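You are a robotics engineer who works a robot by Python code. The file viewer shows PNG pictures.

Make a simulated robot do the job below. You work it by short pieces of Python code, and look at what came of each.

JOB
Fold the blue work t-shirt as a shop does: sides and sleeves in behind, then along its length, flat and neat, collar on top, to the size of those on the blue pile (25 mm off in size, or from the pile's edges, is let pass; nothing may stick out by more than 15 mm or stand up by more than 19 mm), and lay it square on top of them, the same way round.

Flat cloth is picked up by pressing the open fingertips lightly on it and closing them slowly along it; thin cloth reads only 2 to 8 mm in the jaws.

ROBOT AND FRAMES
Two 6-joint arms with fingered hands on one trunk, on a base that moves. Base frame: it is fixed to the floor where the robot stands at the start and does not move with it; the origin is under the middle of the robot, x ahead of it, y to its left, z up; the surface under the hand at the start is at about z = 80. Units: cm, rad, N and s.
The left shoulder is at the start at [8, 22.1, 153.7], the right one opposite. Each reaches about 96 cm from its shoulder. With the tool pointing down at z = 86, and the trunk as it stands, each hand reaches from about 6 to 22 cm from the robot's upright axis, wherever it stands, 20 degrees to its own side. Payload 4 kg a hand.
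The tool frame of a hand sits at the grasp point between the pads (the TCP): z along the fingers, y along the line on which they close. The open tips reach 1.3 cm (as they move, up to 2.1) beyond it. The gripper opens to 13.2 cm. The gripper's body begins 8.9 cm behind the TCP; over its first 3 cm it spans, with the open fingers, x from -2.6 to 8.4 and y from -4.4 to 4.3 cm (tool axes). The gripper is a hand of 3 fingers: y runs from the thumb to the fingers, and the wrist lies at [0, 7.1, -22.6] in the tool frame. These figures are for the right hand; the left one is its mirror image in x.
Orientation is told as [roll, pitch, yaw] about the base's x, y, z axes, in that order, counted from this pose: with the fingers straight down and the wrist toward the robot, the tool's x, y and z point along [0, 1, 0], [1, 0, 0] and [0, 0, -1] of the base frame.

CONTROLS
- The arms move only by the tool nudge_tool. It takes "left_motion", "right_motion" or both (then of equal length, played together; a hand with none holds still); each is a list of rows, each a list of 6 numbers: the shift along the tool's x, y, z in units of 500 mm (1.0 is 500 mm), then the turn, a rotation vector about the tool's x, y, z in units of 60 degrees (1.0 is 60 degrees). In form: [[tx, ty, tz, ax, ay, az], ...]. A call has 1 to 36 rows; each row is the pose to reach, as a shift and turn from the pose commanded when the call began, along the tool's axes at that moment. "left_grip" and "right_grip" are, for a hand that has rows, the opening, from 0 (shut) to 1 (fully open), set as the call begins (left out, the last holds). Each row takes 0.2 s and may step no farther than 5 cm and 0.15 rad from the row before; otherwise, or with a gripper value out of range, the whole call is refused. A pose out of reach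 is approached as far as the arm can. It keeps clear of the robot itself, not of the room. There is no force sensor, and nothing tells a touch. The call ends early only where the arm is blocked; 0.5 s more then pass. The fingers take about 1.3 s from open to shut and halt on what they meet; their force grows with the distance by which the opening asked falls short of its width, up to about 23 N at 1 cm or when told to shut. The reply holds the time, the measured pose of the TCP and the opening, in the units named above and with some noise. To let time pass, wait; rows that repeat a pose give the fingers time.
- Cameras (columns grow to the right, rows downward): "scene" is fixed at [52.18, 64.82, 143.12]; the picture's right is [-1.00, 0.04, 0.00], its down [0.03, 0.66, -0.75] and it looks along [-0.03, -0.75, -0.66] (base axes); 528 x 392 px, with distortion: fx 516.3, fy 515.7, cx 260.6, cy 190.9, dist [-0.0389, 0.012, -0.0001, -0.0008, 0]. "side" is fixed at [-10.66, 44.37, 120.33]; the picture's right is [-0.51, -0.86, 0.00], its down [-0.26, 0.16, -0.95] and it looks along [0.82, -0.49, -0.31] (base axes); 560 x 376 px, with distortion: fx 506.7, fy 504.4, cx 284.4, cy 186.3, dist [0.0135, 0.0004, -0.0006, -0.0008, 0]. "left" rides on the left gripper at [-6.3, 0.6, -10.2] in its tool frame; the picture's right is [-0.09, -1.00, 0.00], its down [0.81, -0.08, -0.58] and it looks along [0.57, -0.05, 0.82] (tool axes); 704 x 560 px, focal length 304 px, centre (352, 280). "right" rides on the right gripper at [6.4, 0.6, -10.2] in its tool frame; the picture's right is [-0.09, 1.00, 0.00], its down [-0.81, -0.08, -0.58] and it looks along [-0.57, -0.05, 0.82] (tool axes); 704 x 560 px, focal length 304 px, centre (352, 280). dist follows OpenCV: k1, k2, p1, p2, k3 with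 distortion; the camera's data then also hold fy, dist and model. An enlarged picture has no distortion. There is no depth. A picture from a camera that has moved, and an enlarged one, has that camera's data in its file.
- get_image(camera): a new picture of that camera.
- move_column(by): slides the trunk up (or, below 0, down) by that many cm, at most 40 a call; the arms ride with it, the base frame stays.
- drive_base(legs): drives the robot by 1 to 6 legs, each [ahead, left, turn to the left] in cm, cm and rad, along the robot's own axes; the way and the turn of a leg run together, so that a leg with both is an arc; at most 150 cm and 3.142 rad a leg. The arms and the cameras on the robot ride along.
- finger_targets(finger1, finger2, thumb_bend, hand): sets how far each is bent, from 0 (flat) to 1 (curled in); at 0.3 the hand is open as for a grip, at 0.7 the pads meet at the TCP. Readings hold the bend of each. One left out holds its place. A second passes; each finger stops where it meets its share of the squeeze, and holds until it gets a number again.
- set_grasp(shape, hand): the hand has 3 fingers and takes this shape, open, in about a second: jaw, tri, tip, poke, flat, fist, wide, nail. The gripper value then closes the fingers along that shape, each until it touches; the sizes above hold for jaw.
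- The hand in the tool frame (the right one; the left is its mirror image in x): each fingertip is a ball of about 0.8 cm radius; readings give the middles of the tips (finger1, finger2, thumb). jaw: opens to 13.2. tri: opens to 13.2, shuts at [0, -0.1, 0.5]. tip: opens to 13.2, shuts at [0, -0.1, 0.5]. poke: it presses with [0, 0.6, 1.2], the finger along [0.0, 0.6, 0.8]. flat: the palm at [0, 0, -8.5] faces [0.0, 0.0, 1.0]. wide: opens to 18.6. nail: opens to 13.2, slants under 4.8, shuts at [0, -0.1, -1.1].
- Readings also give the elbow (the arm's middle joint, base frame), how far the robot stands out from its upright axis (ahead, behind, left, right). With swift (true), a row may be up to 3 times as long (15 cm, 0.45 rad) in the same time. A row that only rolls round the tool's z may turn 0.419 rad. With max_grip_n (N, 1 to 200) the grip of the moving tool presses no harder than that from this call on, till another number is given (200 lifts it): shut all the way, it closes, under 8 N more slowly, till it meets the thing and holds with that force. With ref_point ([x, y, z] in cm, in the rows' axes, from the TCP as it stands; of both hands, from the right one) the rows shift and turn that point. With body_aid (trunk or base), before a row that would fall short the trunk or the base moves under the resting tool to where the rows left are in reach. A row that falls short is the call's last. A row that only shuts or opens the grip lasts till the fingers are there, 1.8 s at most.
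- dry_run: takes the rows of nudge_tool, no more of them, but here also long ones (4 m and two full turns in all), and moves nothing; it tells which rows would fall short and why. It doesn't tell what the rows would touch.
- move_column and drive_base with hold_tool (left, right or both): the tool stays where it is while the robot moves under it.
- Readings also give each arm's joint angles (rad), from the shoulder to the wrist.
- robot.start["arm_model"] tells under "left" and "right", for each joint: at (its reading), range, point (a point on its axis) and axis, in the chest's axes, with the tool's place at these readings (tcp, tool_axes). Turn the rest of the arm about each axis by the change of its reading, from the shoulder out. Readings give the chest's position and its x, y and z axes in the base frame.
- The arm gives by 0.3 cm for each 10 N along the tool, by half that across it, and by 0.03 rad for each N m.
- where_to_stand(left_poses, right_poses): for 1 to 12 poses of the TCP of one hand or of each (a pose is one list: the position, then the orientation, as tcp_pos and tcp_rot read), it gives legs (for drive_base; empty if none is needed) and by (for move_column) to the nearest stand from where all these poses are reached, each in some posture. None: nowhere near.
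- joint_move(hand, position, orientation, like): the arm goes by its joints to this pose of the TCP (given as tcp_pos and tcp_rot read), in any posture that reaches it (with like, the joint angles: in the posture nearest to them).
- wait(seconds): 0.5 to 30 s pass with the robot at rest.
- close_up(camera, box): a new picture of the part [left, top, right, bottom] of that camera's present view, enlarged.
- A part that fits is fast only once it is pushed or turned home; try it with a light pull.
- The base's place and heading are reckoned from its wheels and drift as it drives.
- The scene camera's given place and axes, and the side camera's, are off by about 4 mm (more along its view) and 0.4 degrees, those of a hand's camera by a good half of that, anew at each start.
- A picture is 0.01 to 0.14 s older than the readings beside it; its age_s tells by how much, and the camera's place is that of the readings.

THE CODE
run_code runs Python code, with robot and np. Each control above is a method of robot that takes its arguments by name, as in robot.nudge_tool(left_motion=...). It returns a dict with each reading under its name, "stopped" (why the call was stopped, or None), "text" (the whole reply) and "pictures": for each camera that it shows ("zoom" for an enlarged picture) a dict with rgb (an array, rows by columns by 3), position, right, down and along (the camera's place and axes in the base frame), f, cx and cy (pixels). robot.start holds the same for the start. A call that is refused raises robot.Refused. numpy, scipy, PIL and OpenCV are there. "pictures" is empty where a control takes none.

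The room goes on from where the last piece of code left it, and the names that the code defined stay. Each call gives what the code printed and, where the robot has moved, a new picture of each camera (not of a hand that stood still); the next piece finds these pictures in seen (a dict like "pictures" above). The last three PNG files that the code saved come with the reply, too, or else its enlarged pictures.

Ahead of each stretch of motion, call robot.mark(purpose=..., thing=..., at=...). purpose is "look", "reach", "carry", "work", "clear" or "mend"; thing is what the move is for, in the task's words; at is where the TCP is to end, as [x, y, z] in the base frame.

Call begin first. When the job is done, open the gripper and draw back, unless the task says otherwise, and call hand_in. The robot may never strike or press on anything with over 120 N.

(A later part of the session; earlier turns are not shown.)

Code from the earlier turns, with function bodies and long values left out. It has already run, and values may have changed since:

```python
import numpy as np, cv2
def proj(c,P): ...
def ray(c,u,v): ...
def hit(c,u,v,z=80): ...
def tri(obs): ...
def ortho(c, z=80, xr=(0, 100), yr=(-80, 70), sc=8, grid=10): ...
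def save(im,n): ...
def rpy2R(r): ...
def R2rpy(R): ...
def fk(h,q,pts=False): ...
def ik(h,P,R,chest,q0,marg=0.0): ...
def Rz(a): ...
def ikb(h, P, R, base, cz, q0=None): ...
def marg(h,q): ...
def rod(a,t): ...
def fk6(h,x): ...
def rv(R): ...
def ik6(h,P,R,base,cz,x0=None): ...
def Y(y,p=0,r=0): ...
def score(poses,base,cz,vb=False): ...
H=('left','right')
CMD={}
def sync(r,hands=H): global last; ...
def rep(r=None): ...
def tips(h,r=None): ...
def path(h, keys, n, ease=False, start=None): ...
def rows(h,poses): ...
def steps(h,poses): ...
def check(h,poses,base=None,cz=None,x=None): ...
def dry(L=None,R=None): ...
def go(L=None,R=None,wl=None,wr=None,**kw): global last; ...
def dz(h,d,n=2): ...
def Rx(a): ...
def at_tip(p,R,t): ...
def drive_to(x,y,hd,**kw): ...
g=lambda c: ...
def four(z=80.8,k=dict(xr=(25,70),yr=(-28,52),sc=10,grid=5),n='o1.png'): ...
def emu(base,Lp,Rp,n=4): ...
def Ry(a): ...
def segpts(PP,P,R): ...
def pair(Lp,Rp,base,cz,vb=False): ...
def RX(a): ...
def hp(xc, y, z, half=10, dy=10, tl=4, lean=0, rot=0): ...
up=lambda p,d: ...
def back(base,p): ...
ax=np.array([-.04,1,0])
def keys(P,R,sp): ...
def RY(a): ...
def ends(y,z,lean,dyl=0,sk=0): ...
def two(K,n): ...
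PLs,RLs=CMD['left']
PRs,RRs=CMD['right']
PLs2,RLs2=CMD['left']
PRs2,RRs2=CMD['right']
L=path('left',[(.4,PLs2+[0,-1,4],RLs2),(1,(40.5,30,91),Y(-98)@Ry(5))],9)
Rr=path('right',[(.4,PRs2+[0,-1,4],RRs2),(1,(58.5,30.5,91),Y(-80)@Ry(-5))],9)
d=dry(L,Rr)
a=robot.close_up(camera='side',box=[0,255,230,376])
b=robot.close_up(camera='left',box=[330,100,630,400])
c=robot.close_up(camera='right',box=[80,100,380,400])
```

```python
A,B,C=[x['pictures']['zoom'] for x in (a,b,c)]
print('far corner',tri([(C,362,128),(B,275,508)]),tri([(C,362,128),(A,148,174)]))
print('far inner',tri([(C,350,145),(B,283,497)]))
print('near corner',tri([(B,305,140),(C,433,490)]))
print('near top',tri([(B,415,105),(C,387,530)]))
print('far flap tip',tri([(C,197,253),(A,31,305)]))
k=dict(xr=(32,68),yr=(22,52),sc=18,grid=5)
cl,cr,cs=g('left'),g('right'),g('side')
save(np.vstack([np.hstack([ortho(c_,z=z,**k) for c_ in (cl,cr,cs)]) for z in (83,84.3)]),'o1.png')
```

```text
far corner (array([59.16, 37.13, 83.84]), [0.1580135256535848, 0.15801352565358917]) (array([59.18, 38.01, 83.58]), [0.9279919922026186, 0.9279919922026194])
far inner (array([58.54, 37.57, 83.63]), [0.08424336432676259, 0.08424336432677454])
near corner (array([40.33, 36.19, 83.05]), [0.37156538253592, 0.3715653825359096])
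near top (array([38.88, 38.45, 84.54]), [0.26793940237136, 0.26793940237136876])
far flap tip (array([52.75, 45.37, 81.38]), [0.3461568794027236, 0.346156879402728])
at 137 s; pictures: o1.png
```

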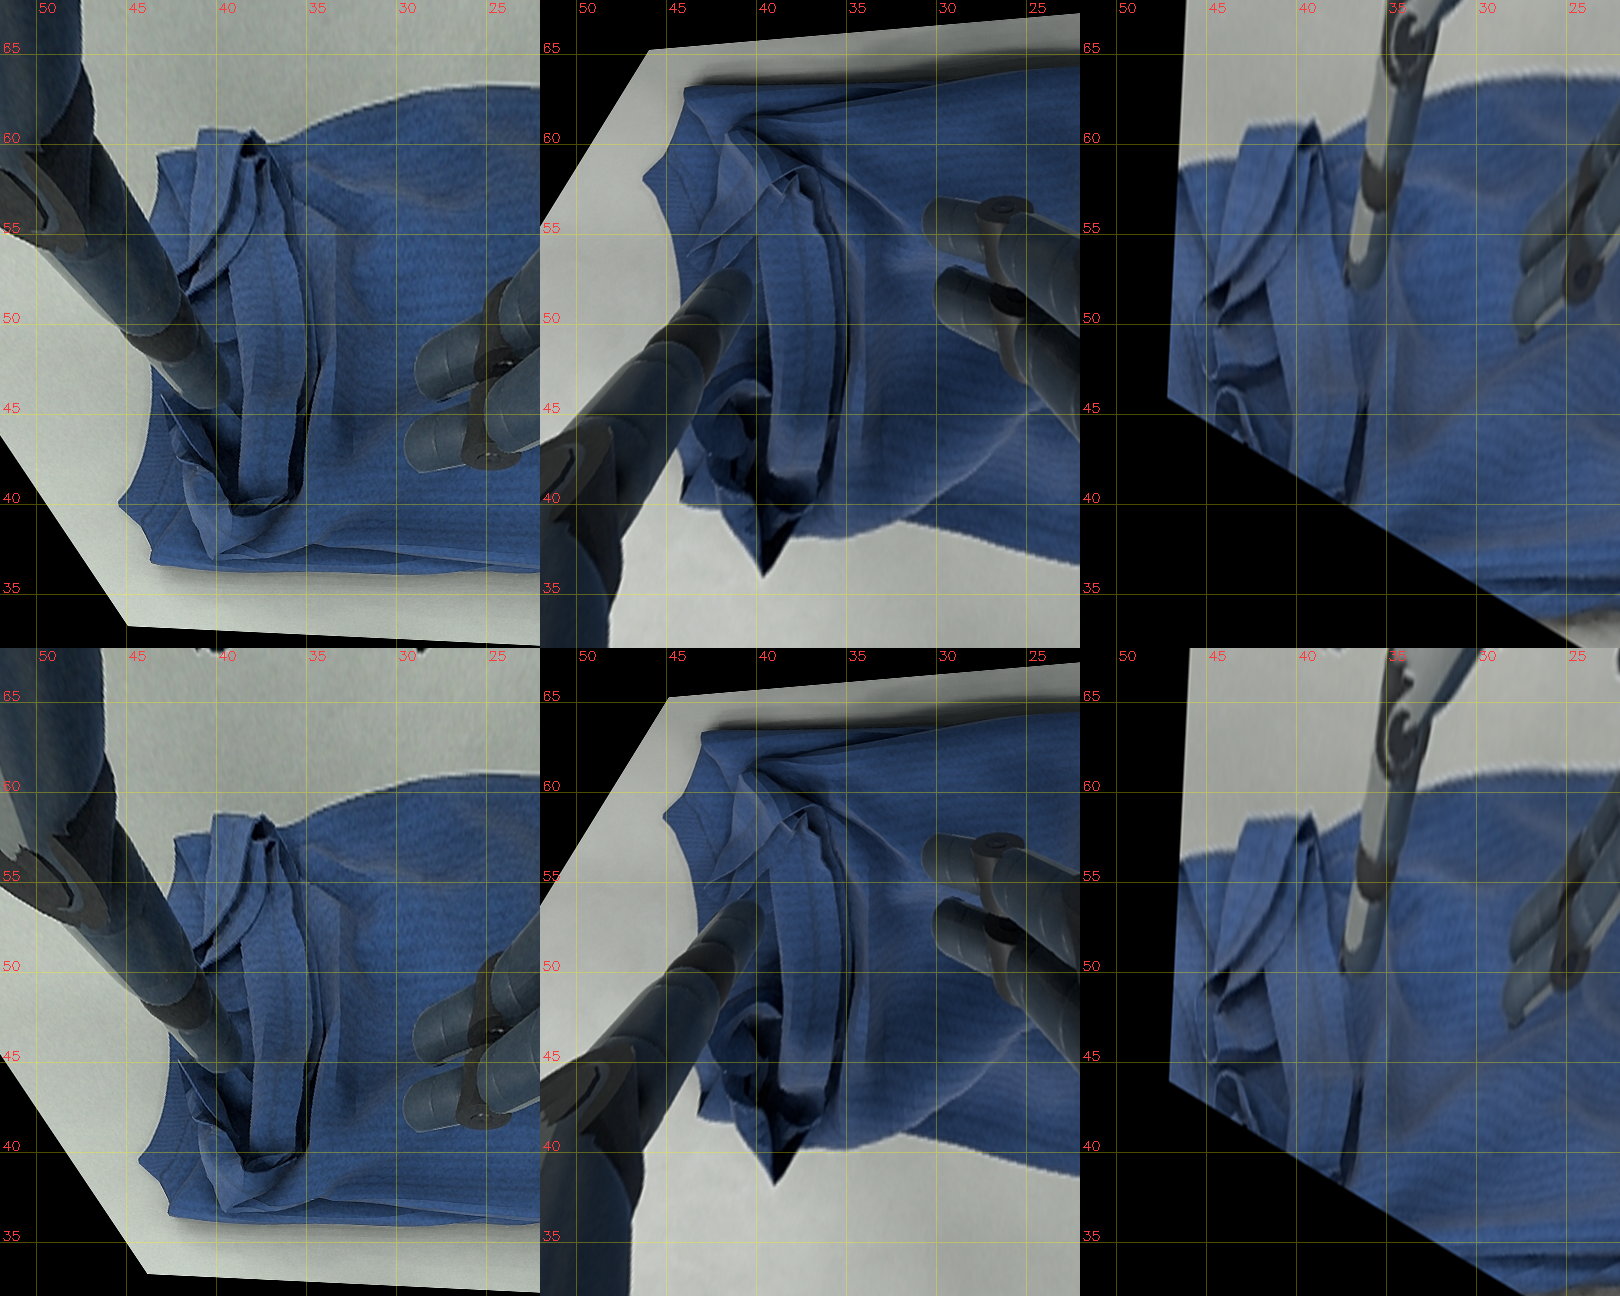

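```python
def zoom(c,box,n=None,gain=1.6):
    z=robot.close_up(camera=c,box=box)['pictures']['zoom']
    im=(255*(np.clip(z['rgb']/255.*gain,0,1))**.8).astype(np.uint8)
    if n:save(im,n)
    return z
ZL=zoom('left',[380,140,560,290],'a.png');ZR=zoom('right',[170,130,340,300],'b.png',2.2);ZS=zoom('side',[20,285,140,376],'c.png')
```

```text
at 137 s; pictures: a.png, b.png, c.png
```

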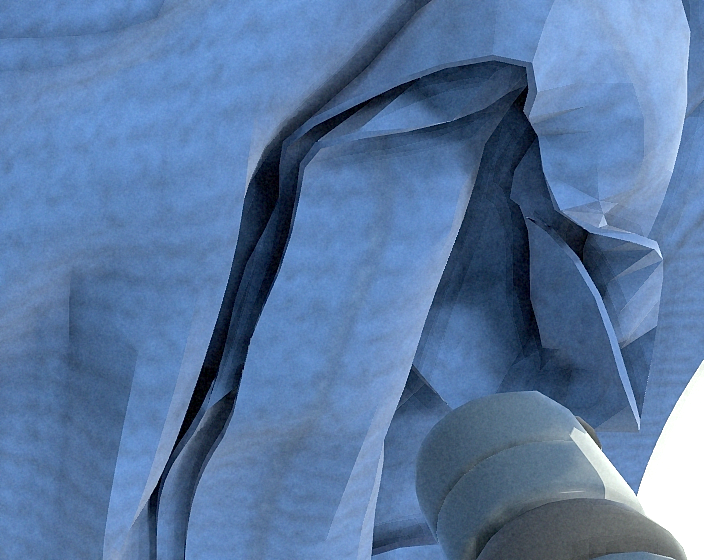

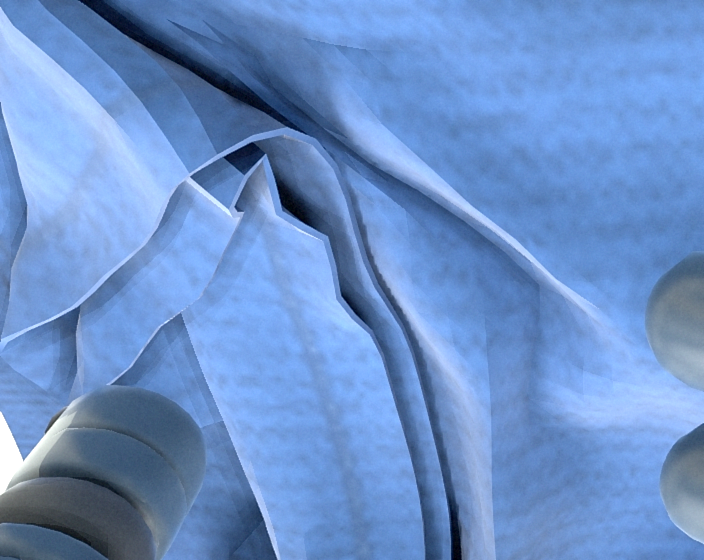

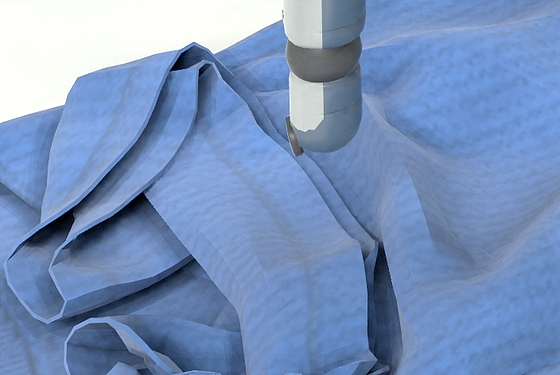

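```python
V1={'left':g('left'),'right':g('right')}
for h in H: last=robot.finger_targets(finger1=.43,finger2=.43,thumb_bend=.69,hand=h)
RLm=RX(15)@Y(-94)@Ry(2);RRm=RX(15)@Y(-86)@Ry(-2);tt=(0,-1.05,.45)
L=path('left',[(1,at_tip((39.3,41,88),RLm,tt),RLm)],6);Rr=path('right',[(1,at_tip((59,41.6,88),RRm,tt),RRm)],6)
check('left',L);check('right',Rr);d=dry(L,Rr);print(d['text'][:100])
assert 'every row' in d['text']
r=go(L,Rr);rep();print(tips('left'),tips('right'))
V2={'left':g('left'),'right':g('right')}
from scipy.ndimage import gaussian_filter as gf, median_filter as mf
def sweep(cams,xr,yr,zs,sc=12,sig=5):
    best=None;SS=[]
    for z in zs:
        I=[]
        for c in cams:
            o=ortho(c,z=z,xr=xr,yr=yr,sc=sc,grid=0).astype(float);v=np.log(o.sum(2)+20)
            ok=(o[...,2]>1.45*o[...,0]);v=gf(v,.8)-gf(v,4);I.append((v*ok,ok))
        s_=0;n=0
        for i in range(len(I)):
            for j in range(i):
                a_,b_=I[i][0],I[j][0];s_=s_+gf(a_*b_,sig)/np.sqrt(gf(a_*a_,sig)*gf(b_*b_,sig)+1e-10);n+=1
        SS.append(s_/n)
    SS=np.array(SS);return np.array(zs)[SS.argmax(0)],SS.max(0)
def showz(Z,Q,c,xr,yr,sc,lo,hi,th=.45):
    col=cv2.applyColorMap(np.clip((Z-lo)/(hi-lo)*255,0,255).astype(np.uint8),cv2.COLORMAP_TURBO)[...,::-1].copy();col[Q<th]=40
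    for x in np.arange(np.ceil(xr[0])+1,xr[1],2):
        for y in np.arange(np.ceil(yr[0])+1,yr[1],2):
            i,j=int((xr[1]-x)*sc),int((yr[1]-y)*sc)
            if Q[i,j]>th:cv2.putText(col,'%.1f'%(Z[i,j]-80),(j-12,i+4),0,.4,(0,0,0),1)
    for x in np.arange(np.ceil(xr[0])+1,xr[1],2):cv2.putText(col,'%g'%x,(0,int((xr[1]-x)*sc)+4),0,.4,(255,255,255),1)
    for y in np.arange(np.ceil(yr[0])+1,yr[1],2):cv2.putText(col,'%g'%y,(int((yr[1]-y)*sc)-8,10),0,.4,(255,255,255),1)
    return col
xr,yr=(34,66),(28,48);out=[]
for h in H:
    Z,Q=sweep([V1[h],V2[h]],xr,yr,np.arange(80,86,.1),sc=20,sig=7);out.append(showz(Z,Q,None,xr,yr,20,80,85.5));out.append(ortho(V2[h],z=83,xr=xr,yr=yr,sc=20,grid=2))
save(np.hstack(out),'o1.png')
```

```text
left steps (np.float64(1.73), np.float64(0.047)) err 0.00 margin 0.32 elbow z 99 wrist x 38
right steps (np.float64(1.73), np.float64(0.049)) err 0.00 margin 0.55 elbow z 105 wrist x 62
every row is in reach
left fingertips at the last pose, as now bent (base frame): [[37.7, 35.1, 86.3
t 142.0 stopped None base [1.37, -7.32, 0.762] chest [1.24, -7.41, 134.1]
left [39.25, 39.83, 88.14] [  0.9  14.8 -94.3] cmd [39.21 39.87 88.16] w 4.97 tips [[-1.18, 5.09, 0.52], [1.19, 5.3, 0.54], [-0.02, -1.13, 0.39]] q [-0.48  0.3   1.64 -0.87 -1.5  -2.06]
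right [59.11, 40.49, 88.14] [ -1.   14.7 -85.9] cmd [59.09 40.47 88.16] w 4.91 tips [[1.21, 5.16, 0.47], [-1.11, 5.18, 0.51], [0.02, -1.16, 0.41]] q [-0.12  0.64  1.11  0.71 -1.08  2.25]
[[37.72 35.15 86.32]
 [40.07 34.76 86.28]
 [39.33 41.02 88.05]] [[60.66 35.72 86.35]
 [58.34 35.54 86.35]
 [59.03 41.71 88.04]]
at 142 s; pictures: scene, right, left, side, o1.png
```

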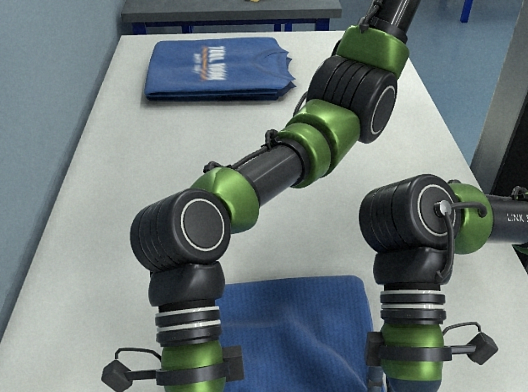

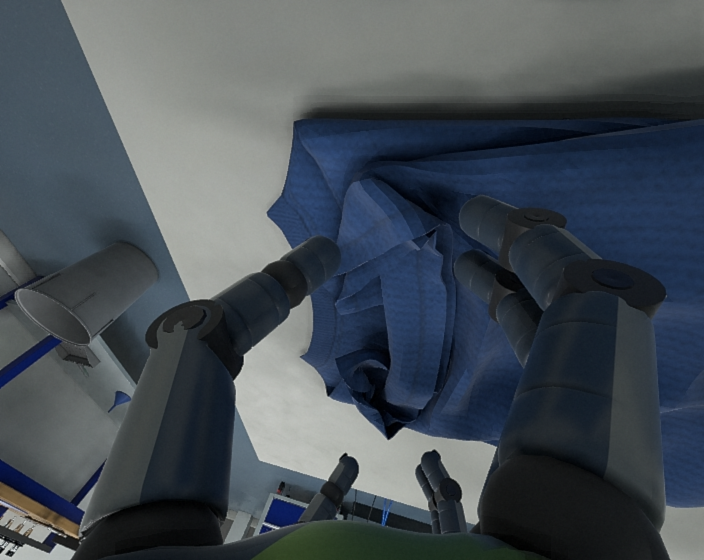

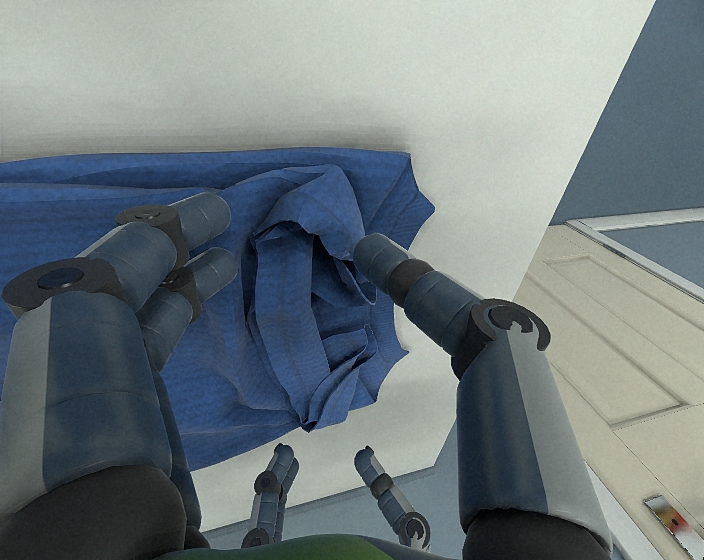

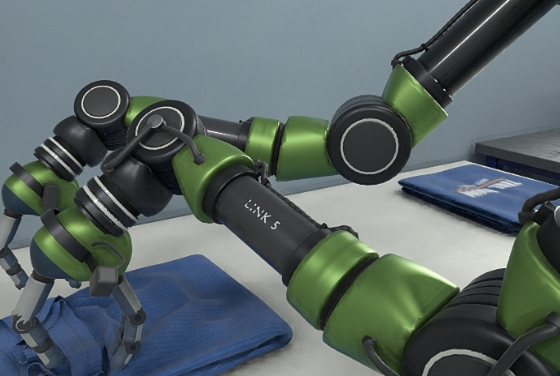

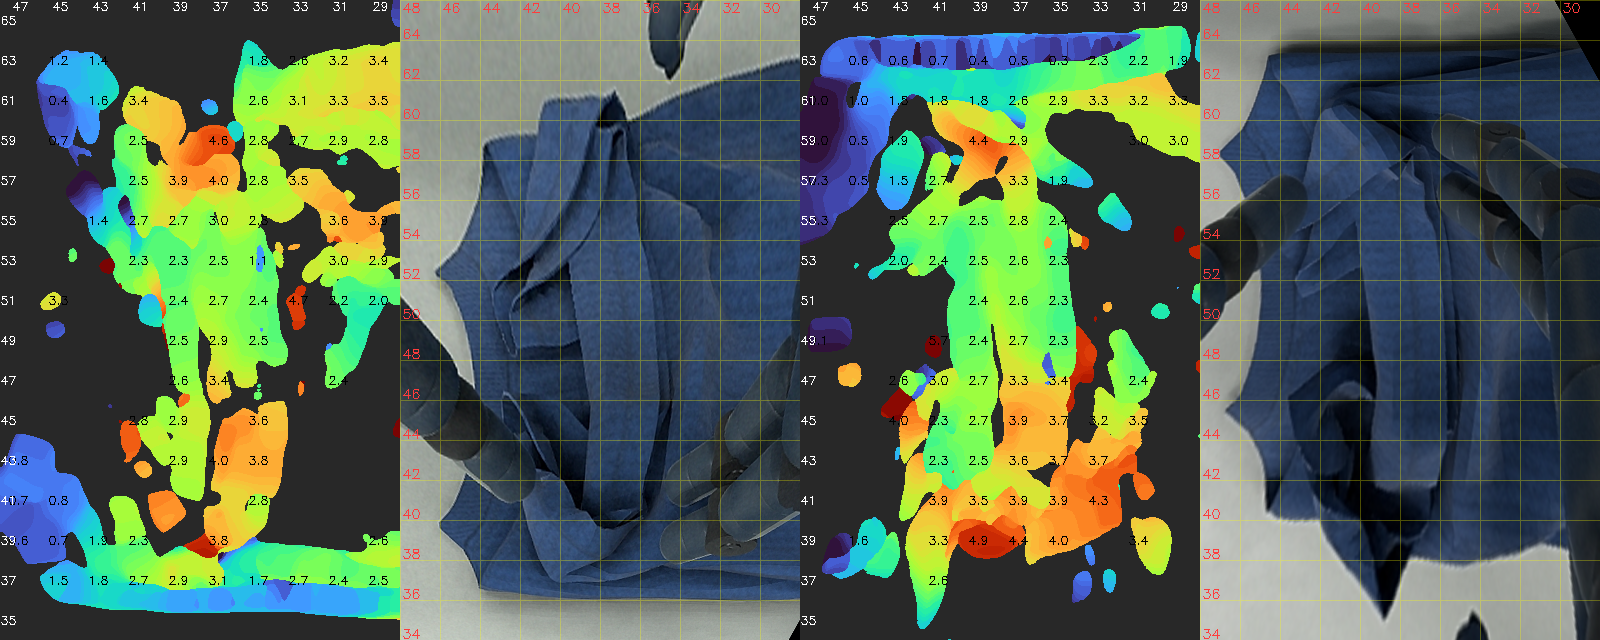

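```python
L=path('left',[(1,at_tip((39.5,40.8,85.3),RLm,tt),RLm)],4);Rr=path('right',[(1,at_tip((58.8,41.4,85.15),RRm,tt),RRm)],4)
r=go(L,Rr);print(tips('left'),tips('right'))
for h in H:
    last=robot.finger_targets(finger1=.6,finger2=.6,hand=h)
rep()
ZL=zoom('left',[230,130,450,330],'a.png');ZR=zoom('right',[260,130,480,330],'b.png',2.2)
```

```text
[[37.96 34.93 83.61]
 [40.31 34.54 83.57]
 [39.57 40.8  85.34]] [[60.4  35.54 83.52]
 [58.09 35.36 83.51]
 [58.79 41.53 85.21]]
t 145.3 stopped None base [1.37, -7.32, 0.762] chest [1.24, -7.41, 134.1]
left [39.47, 39.6, 85.38] [  0.9  14.8 -94.3] cmd [39.41 39.67 85.46] w 2.27 tips [[-1.17, 2.42, 0.61], [1.2, 2.53, 0.58], [-0.02, -1.13, 0.39]] q [-0.49  0.29  1.57 -0.88 -1.46 -2.  ]
right [58.87, 40.31, 85.32] [ -0.9  14.7 -85.9] cmd [58.89 40.27 85.31] w 2.24 tips [[1.15, 2.44, 0.51], [-1.21, 2.57, 0.47], [0.02, -1.16, 0.41]] q [-0.12  0.62  1.05  0.74 -1.02  2.2 ]
at 145 s; pictures: scene, right, left, side, a.png, b.png
```

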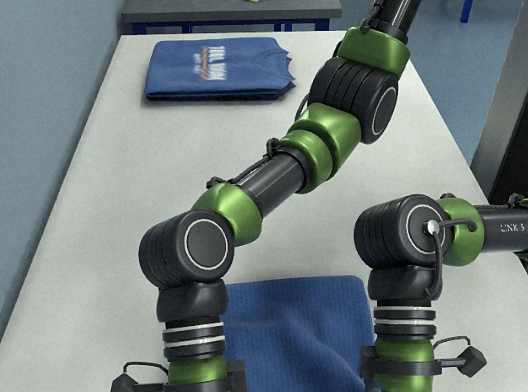

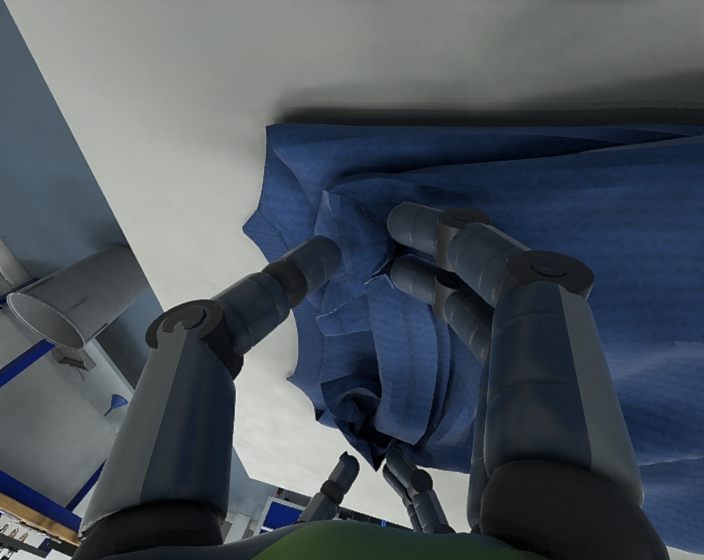

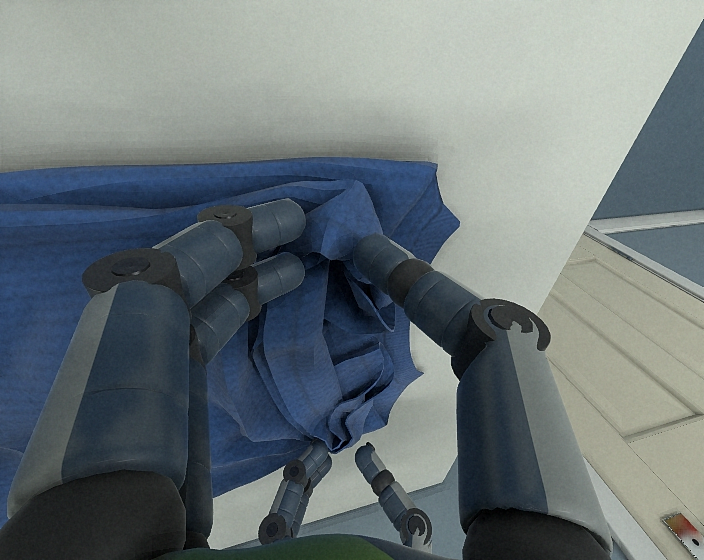

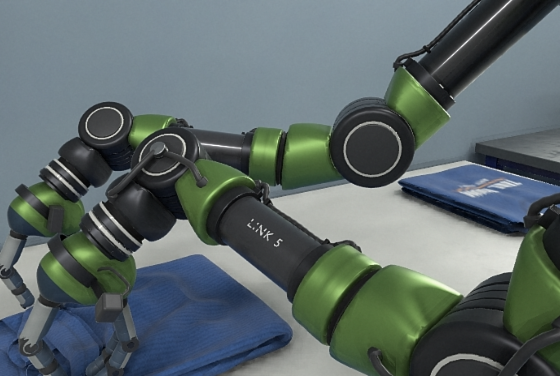

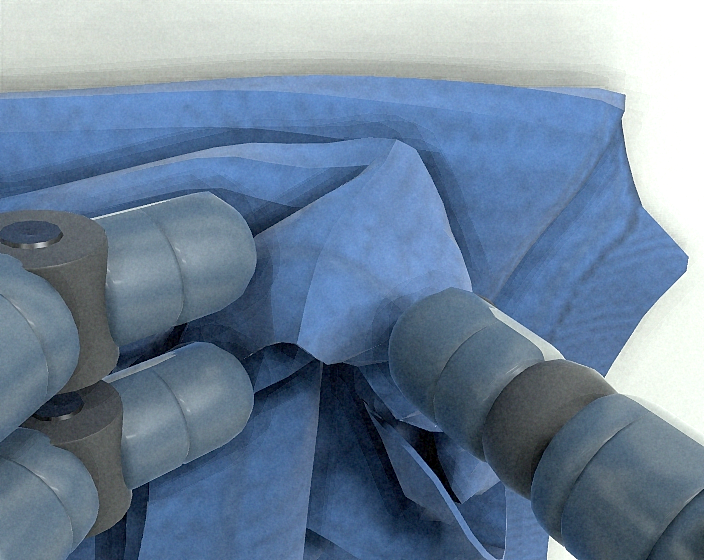

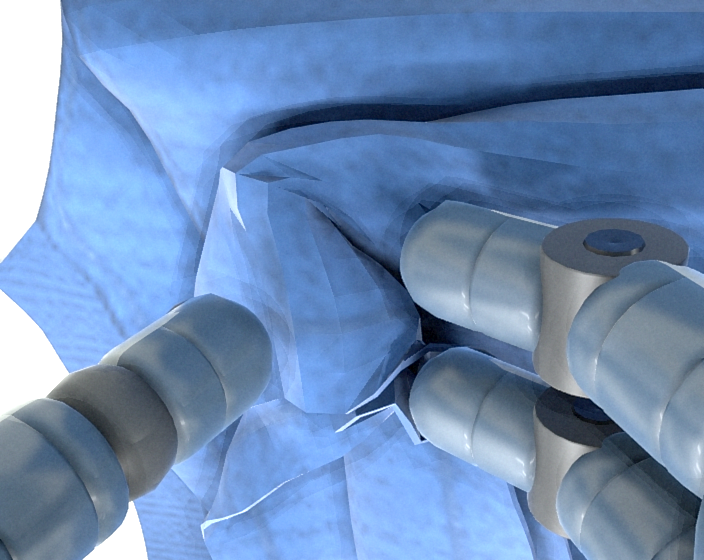

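```python
r=go(dz('left',(-.2,0,-.75),2),dz('right',(0,0,-.65),2))
for h in H:
    last=robot.finger_targets(finger1=.72,finger2=.72,hand=h)
rep()
ZL=zoom('left',[230,130,450,330],'a.png');ZR=zoom('right',[260,130,480,330],'b.png',2.2)
```

```text
t 147.9 stopped None base [1.37, -7.32, 0.762] chest [1.24, -7.41, 134.1]
left [39.28, 39.59, 84.66] [  0.9  14.8 -94.3] cmd [39.21 39.67 84.71] w 0.55 tips [[-1.2, 0.52, 0.38], [1.22, 0.48, 0.41], [-0.01, -1.18, 0.45]] q [-0.49  0.28  1.56 -0.88 -1.45 -1.99]
right [58.86, 40.26, 84.64] [ -0.9  14.7 -85.9] cmd [58.89 40.27 84.66] w 0.48 tips [[1.22, 0.51, 0.28], [-1.2, 0.5, 0.31], [0.02, -1.16, 0.41]] q [-0.12  0.62  1.03  0.74 -1.01  2.19]
at 148 s; pictures: scene, right, left, side, a.png, b.png
```

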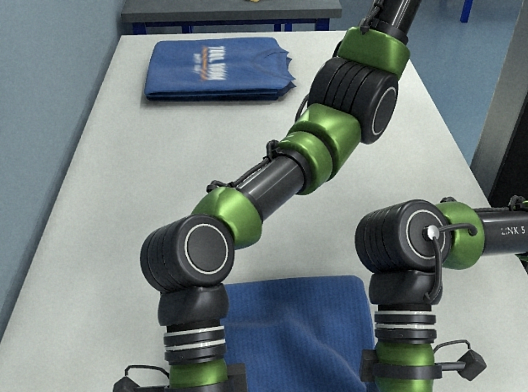

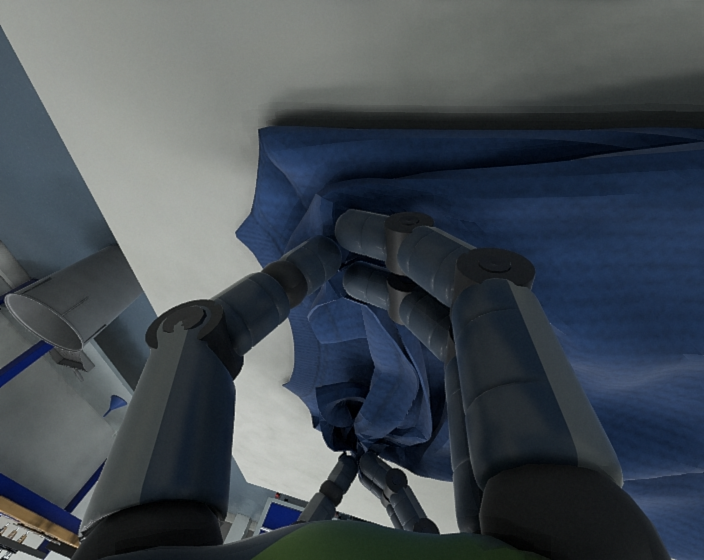

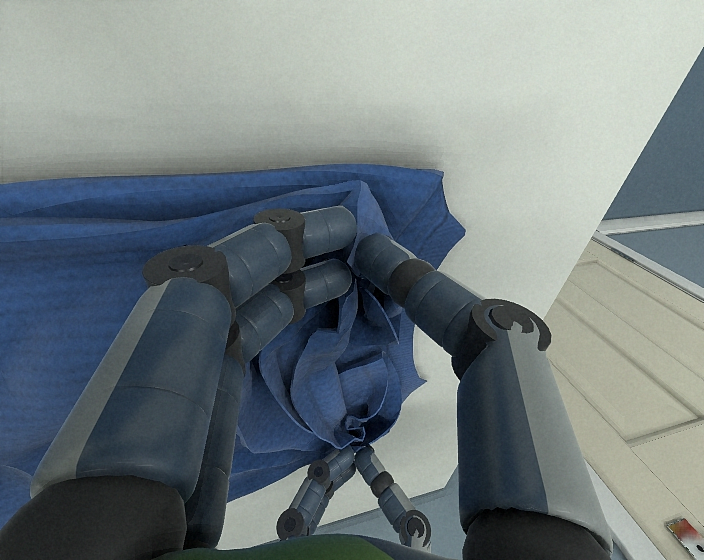

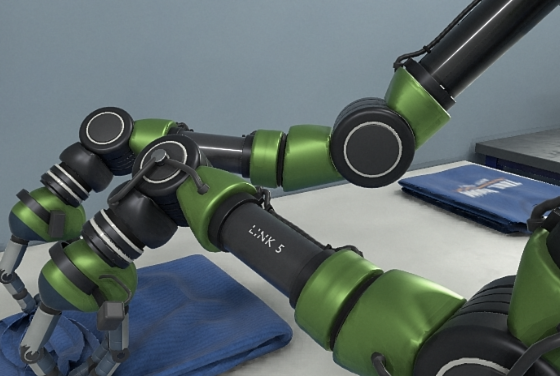

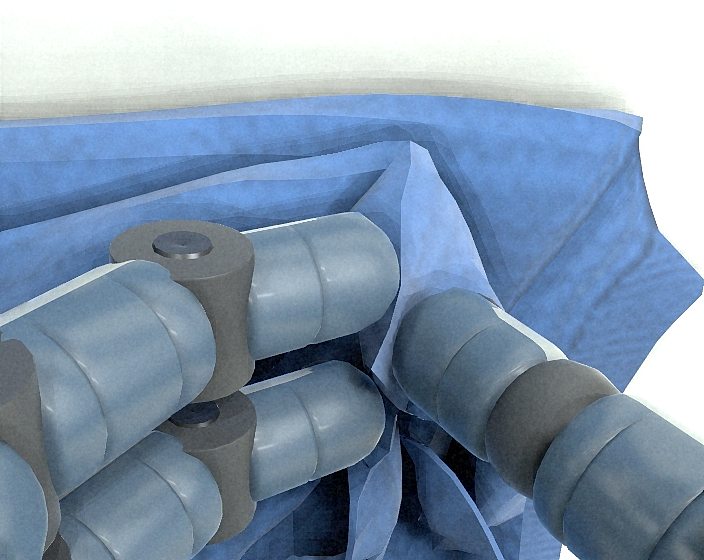

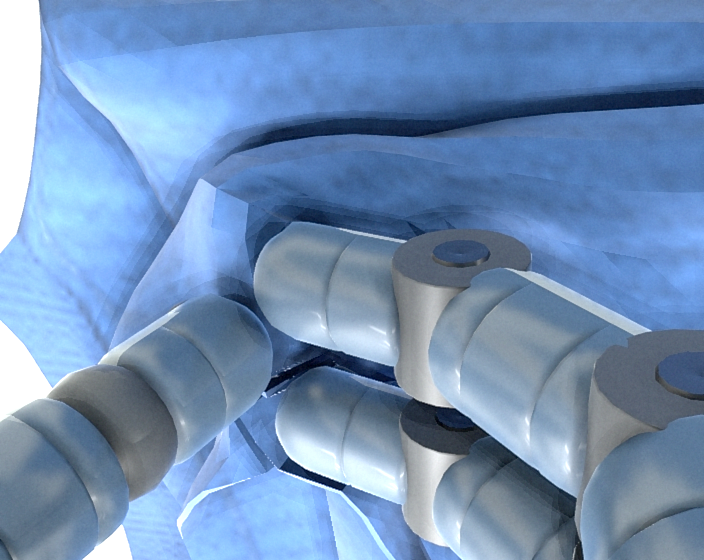

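```python
r=go(dz('left',-.1,2),dz('right',-.3,2),wl=0,wr=0)
r=go(dz('left',(-.6,0,3),4),dz('right',(.6,0,3.2),4));rep()
ZL=zoom('left',[230,130,490,470],'a.png');ZR=zoom('right',[220,130,480,470],'b.png',2.2)
```

```text
t 150.5 stopped None base [1.37, -7.32, 0.762] chest [1.24, -7.41, 134.1]
left [38.63, 39.57, 87.54] [  0.9  14.8 -94.3] cmd [38.61 39.67 87.61] w 0.0 tips [[-1.15, 0.45, 0.54], [1.17, 0.25, 0.58], [0.01, -0.49, 0.41]] q [-0.48  0.28  1.65 -0.87 -1.5  -2.06]
right [59.48, 40.31, 87.52] [ -0.9  14.7 -86. ] cmd [59.49 40.27 87.56] w 0.0 tips [[1.16, 0.35, 0.52], [-1.27, 0.4, 0.5], [0.0, -0.37, 0.33]] q [-0.11  0.64  1.09  0.72 -1.07  2.23]
at 151 s; pictures: scene, right, left, side, a.png, b.png
```

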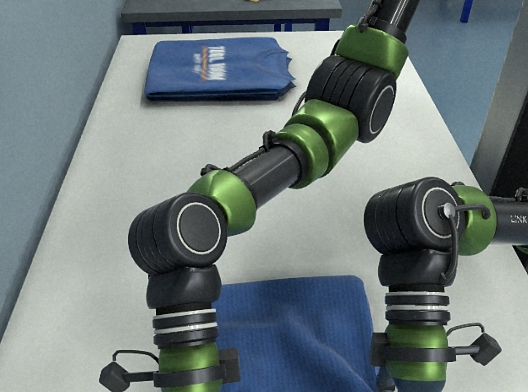

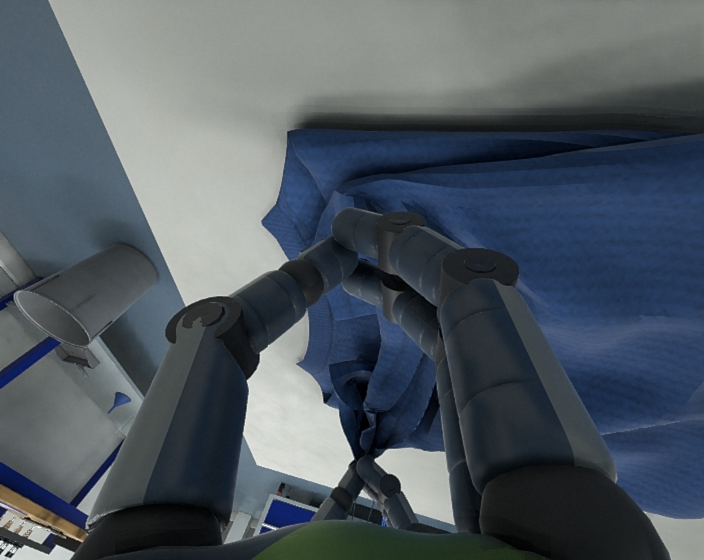

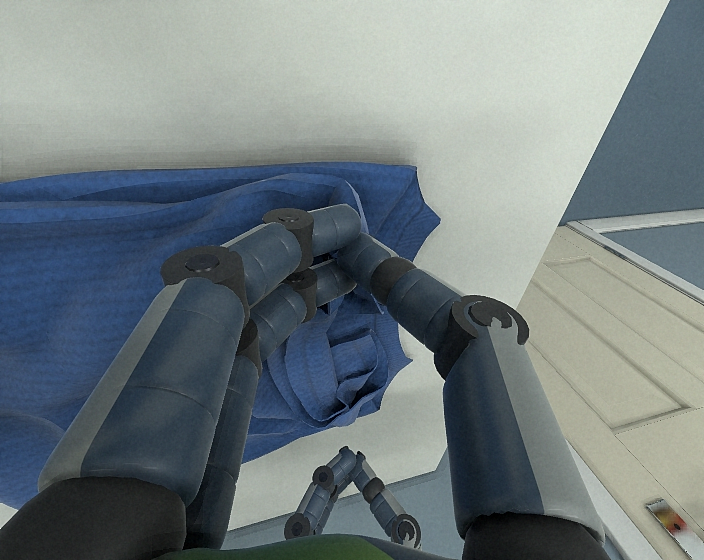

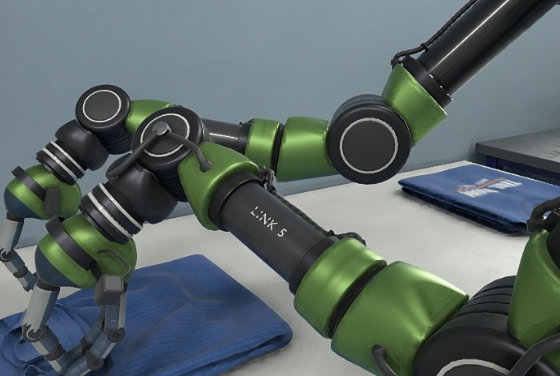

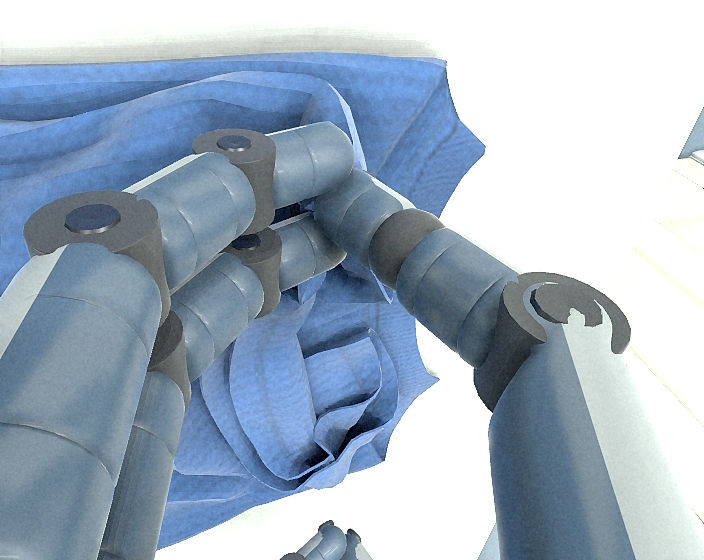

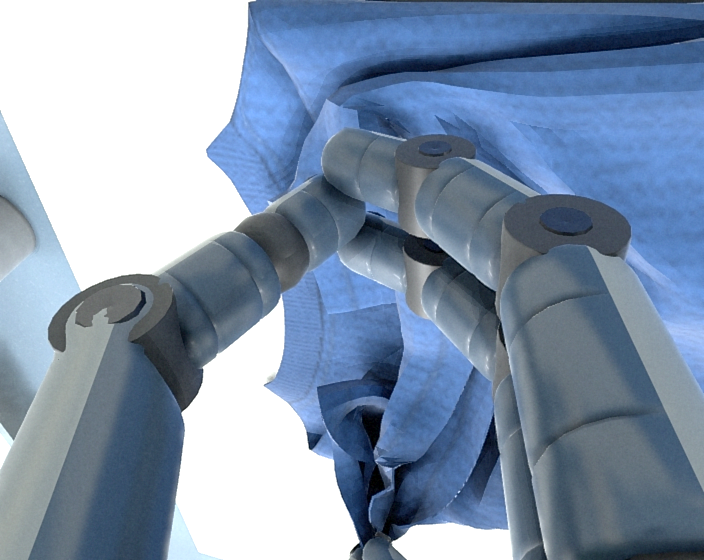

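```python
W1={'left':g('left'),'right':g('right')}
r=go(None,path('right',[(1,(59.3,40.3,87.2),RX(5)@Y(-86)@Ry(-2))],4),wr=5.0);rep()
ZL=zoom('left',[270,320,420,450],'a.png');ZR=zoom('right',[260,140,460,340],'b.png',2.2)
```

```text
t 154.0 stopped None base [1.37, -7.32, 0.762] chest [1.25, -7.38, 134.1]
left [38.63, 39.63, 87.55] [  0.9  14.8 -94.3] cmd [38.61 39.67 87.61] w 0.0 tips [[-1.15, 0.45, 0.54], [1.17, 0.25, 0.58], [0.01, -0.49, 0.41]] q [-0.48  0.28  1.65 -0.87 -1.5  -2.06]
right [59.31, 40.32, 87.19] [ -1.7   5.  -86.1] cmd [59.3 40.3 87.2] w 4.91 tips [[1.16, 3.35, 0.58], [-1.23, 3.25, 0.55], [0.05, -3.34, 0.42]] q [-0.15  0.74  0.95  0.57 -1.13  2.32]
at 154 s; pictures: scene, right, side, a.png, b.png
```

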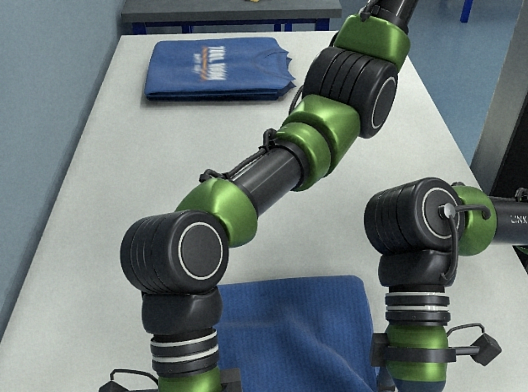

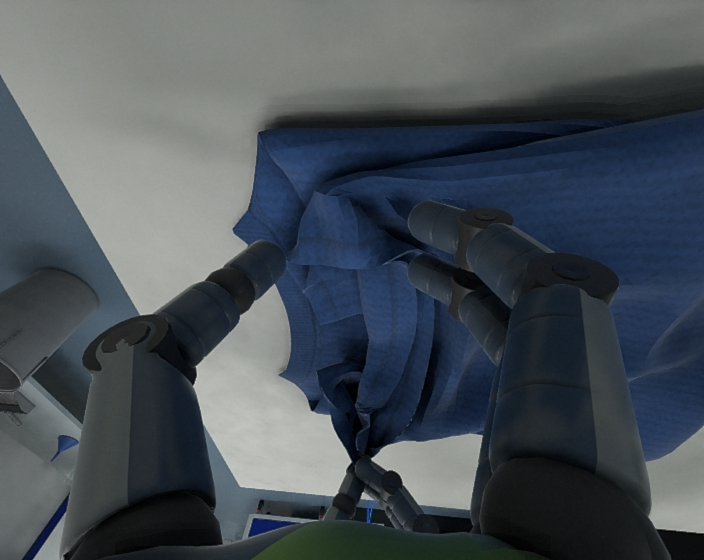

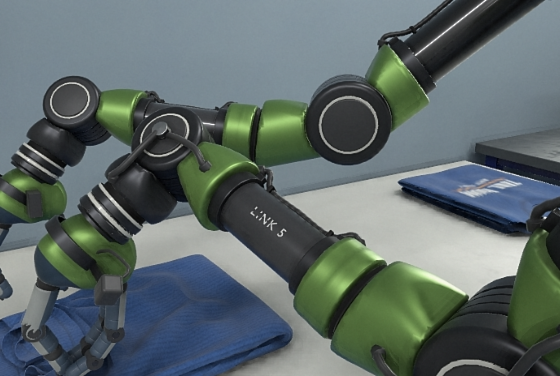

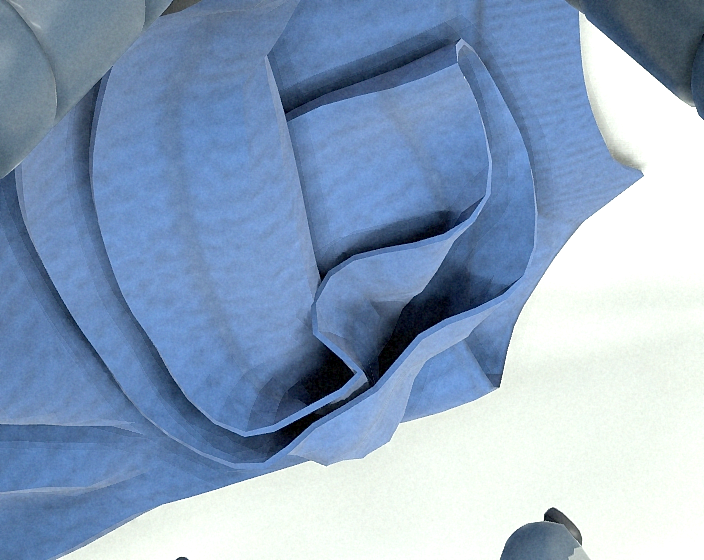

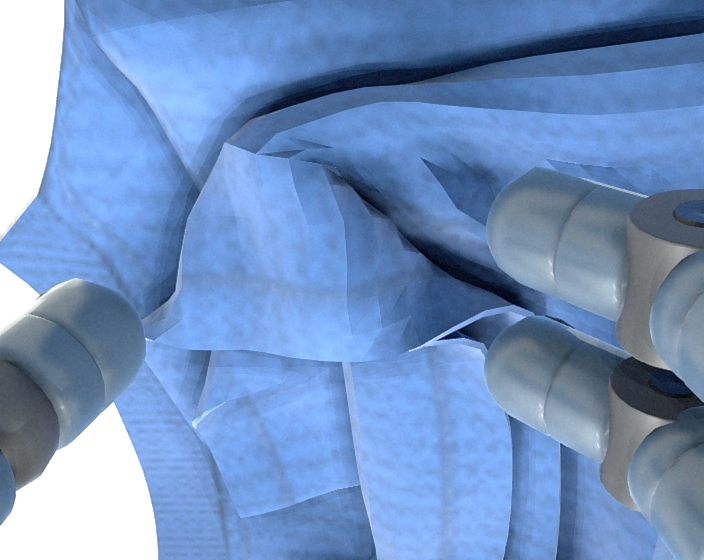

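```python
L=path('left',[(1,(37.6,38.3,91.3),RX(10)@Y(-94)@Ry(2))],5)
r=go(L,None);rep()
ZL=zoom('left',[230,200,490,470],'a.png');ZR=zoom('right',[260,160,500,470],'b.png',2.2);ZS=zoom('side',[0,255,170,376],'c.png')
```

```text
t 155.6 stopped None base [1.37, -7.32, 0.762] chest [1.26, -7.4, 134.1]
left [37.68, 38.23, 91.25] [  1.1  10.  -94.2] cmd [37.6 38.3 91.3] w 0.0 tips [[-1.15, 0.45, 0.54], [1.17, 0.25, 0.58], [0.01, -0.49, 0.41]] q [-0.47  0.3   1.76 -0.79 -1.62 -2.16]
right [59.31, 40.3, 87.21] [ -1.7   5.  -86. ] cmd [59.3 40.3 87.2] w 4.91 tips [[1.16, 3.35, 0.58], [-1.23, 3.25, 0.55], [0.05, -3.34, 0.42]] q [-0.15  0.74  0.95  0.57 -1.13  2.32]
at 156 s; pictures: scene, left, side, a.png, b.png, c.png
```

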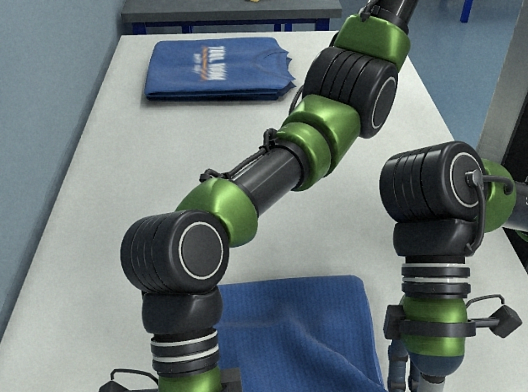

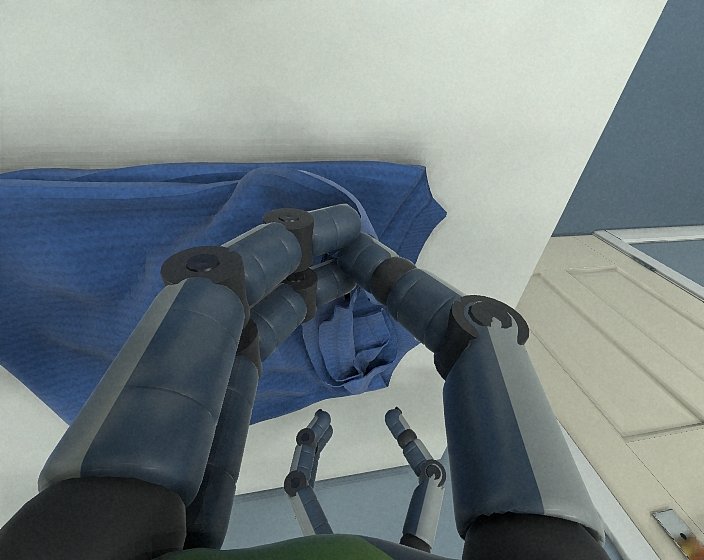

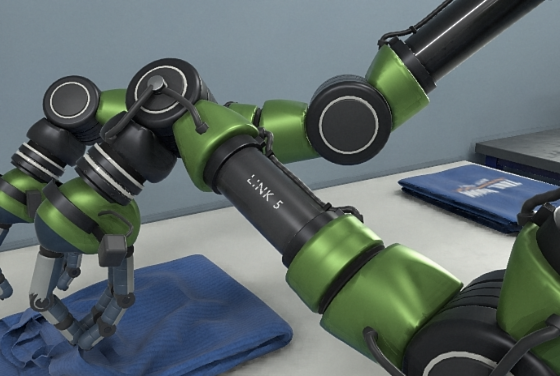

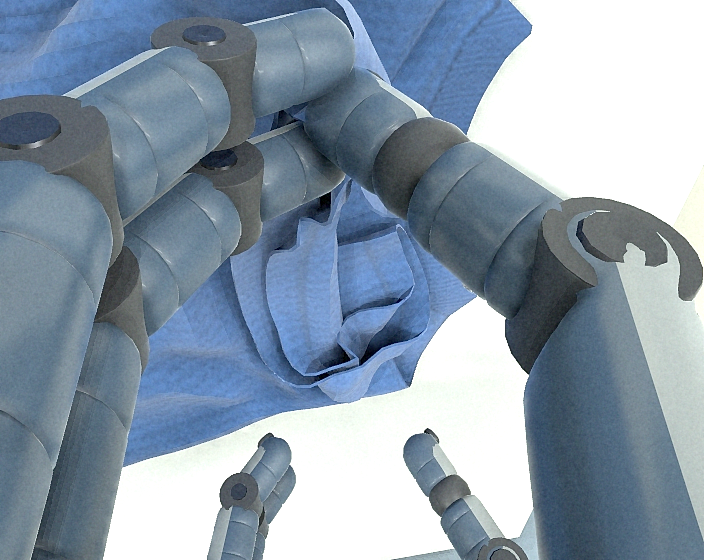

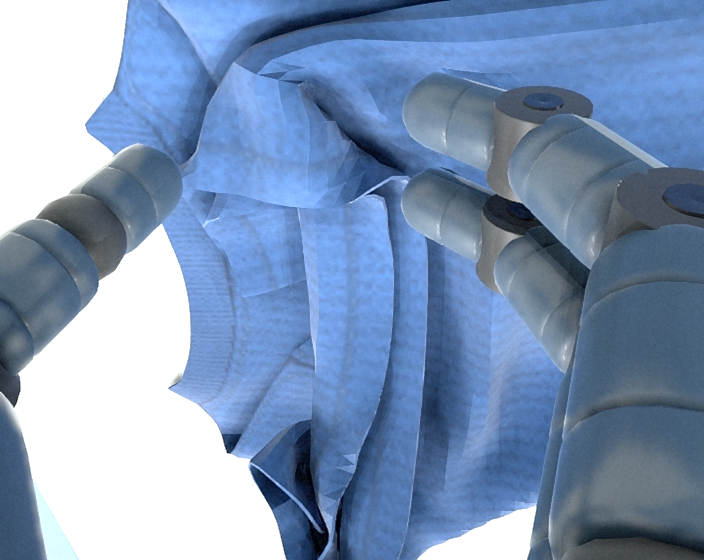

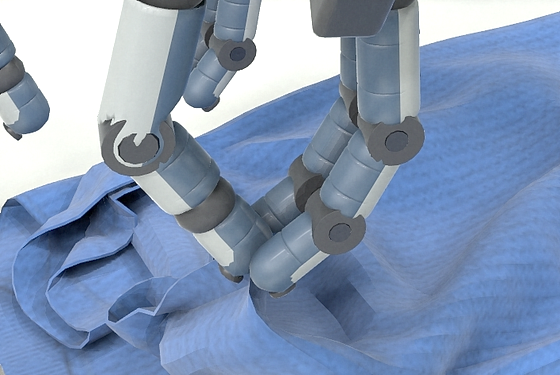

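```python
def curve(cA,A_,cB,B_):
    B_=np.array(B_,float);Bd=np.vstack([np.linspace(B_[i],B_[i+1],12) for i in range(len(B_)-1)])
    for u,v in A_:
        best=min((tri([(cA,u,v),(cB,*q)]) for q in Bd),key=lambda t:t[1][0]);print((u,v),best[0],round(best[1][0],2))
print('outer');curve(ZR,[(408,178),(425,230),(428,300),(422,370),(413,440)],ZL,[(330,383),(290,384),(262,365),(245,330),(234,290),(231,260)])
print('inner');curve(ZR,[(384,198),(392,260),(390,340),(380,400)],ZL,[(320,374),(310,375),(285,360),(270,320),(267,275),(272,250)])
print('wall');curve(ZR,[(190,192),(250,202),(330,208),(370,192)],ZL,[(428,335),(390,345),(368,365),(350,372),(320,380)])
Z,Q=sweep([g('left'),g('right')],(34,66),(26,48),np.arange(80,89,.1),sc=20,sig=7)
save(np.hstack([showz(Z,Q,None,(34,66),(26,48),20,80,87,.35),ortho(g('right'),z=83.5,xr=(34,66),yr=(26,48),sc=20,grid=2),ortho(g('left'),z=83.5,xr=(34,66),yr=(26,48),sc=20,grid=2)]),'o1.png')
```

```text
outer
(408, 178) [57.07 37.57 83.2 ] 0.0
(425, 230) [55.54 36.96 83.72] 0.01
(428, 300) [53.67 36.75 84.83] 0.01
(422, 370) [52.02 36.89 86.2 ] 0.0
(413, 440) [50.42 37.11 87.58] 0.01
inner
(384, 198) [56.3  38.23 83.17] 0.01
(392, 260) [51.27 37.46 80.32] 0.01
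(390, 340) [52.68 37.89 85.64] 0.0
(380, 400) [51.4  38.17 86.92] 0.01
wall
(190, 192) [55.9  44.47 82.58] 0.0
(250, 202) [55.89 42.43 83.02] 0.01
(330, 208) [56.34 39.81 83.83] 0.03
(370, 192) [56.79 38.93 83.63] 0.25
at 156 s; pictures: o1.png
```

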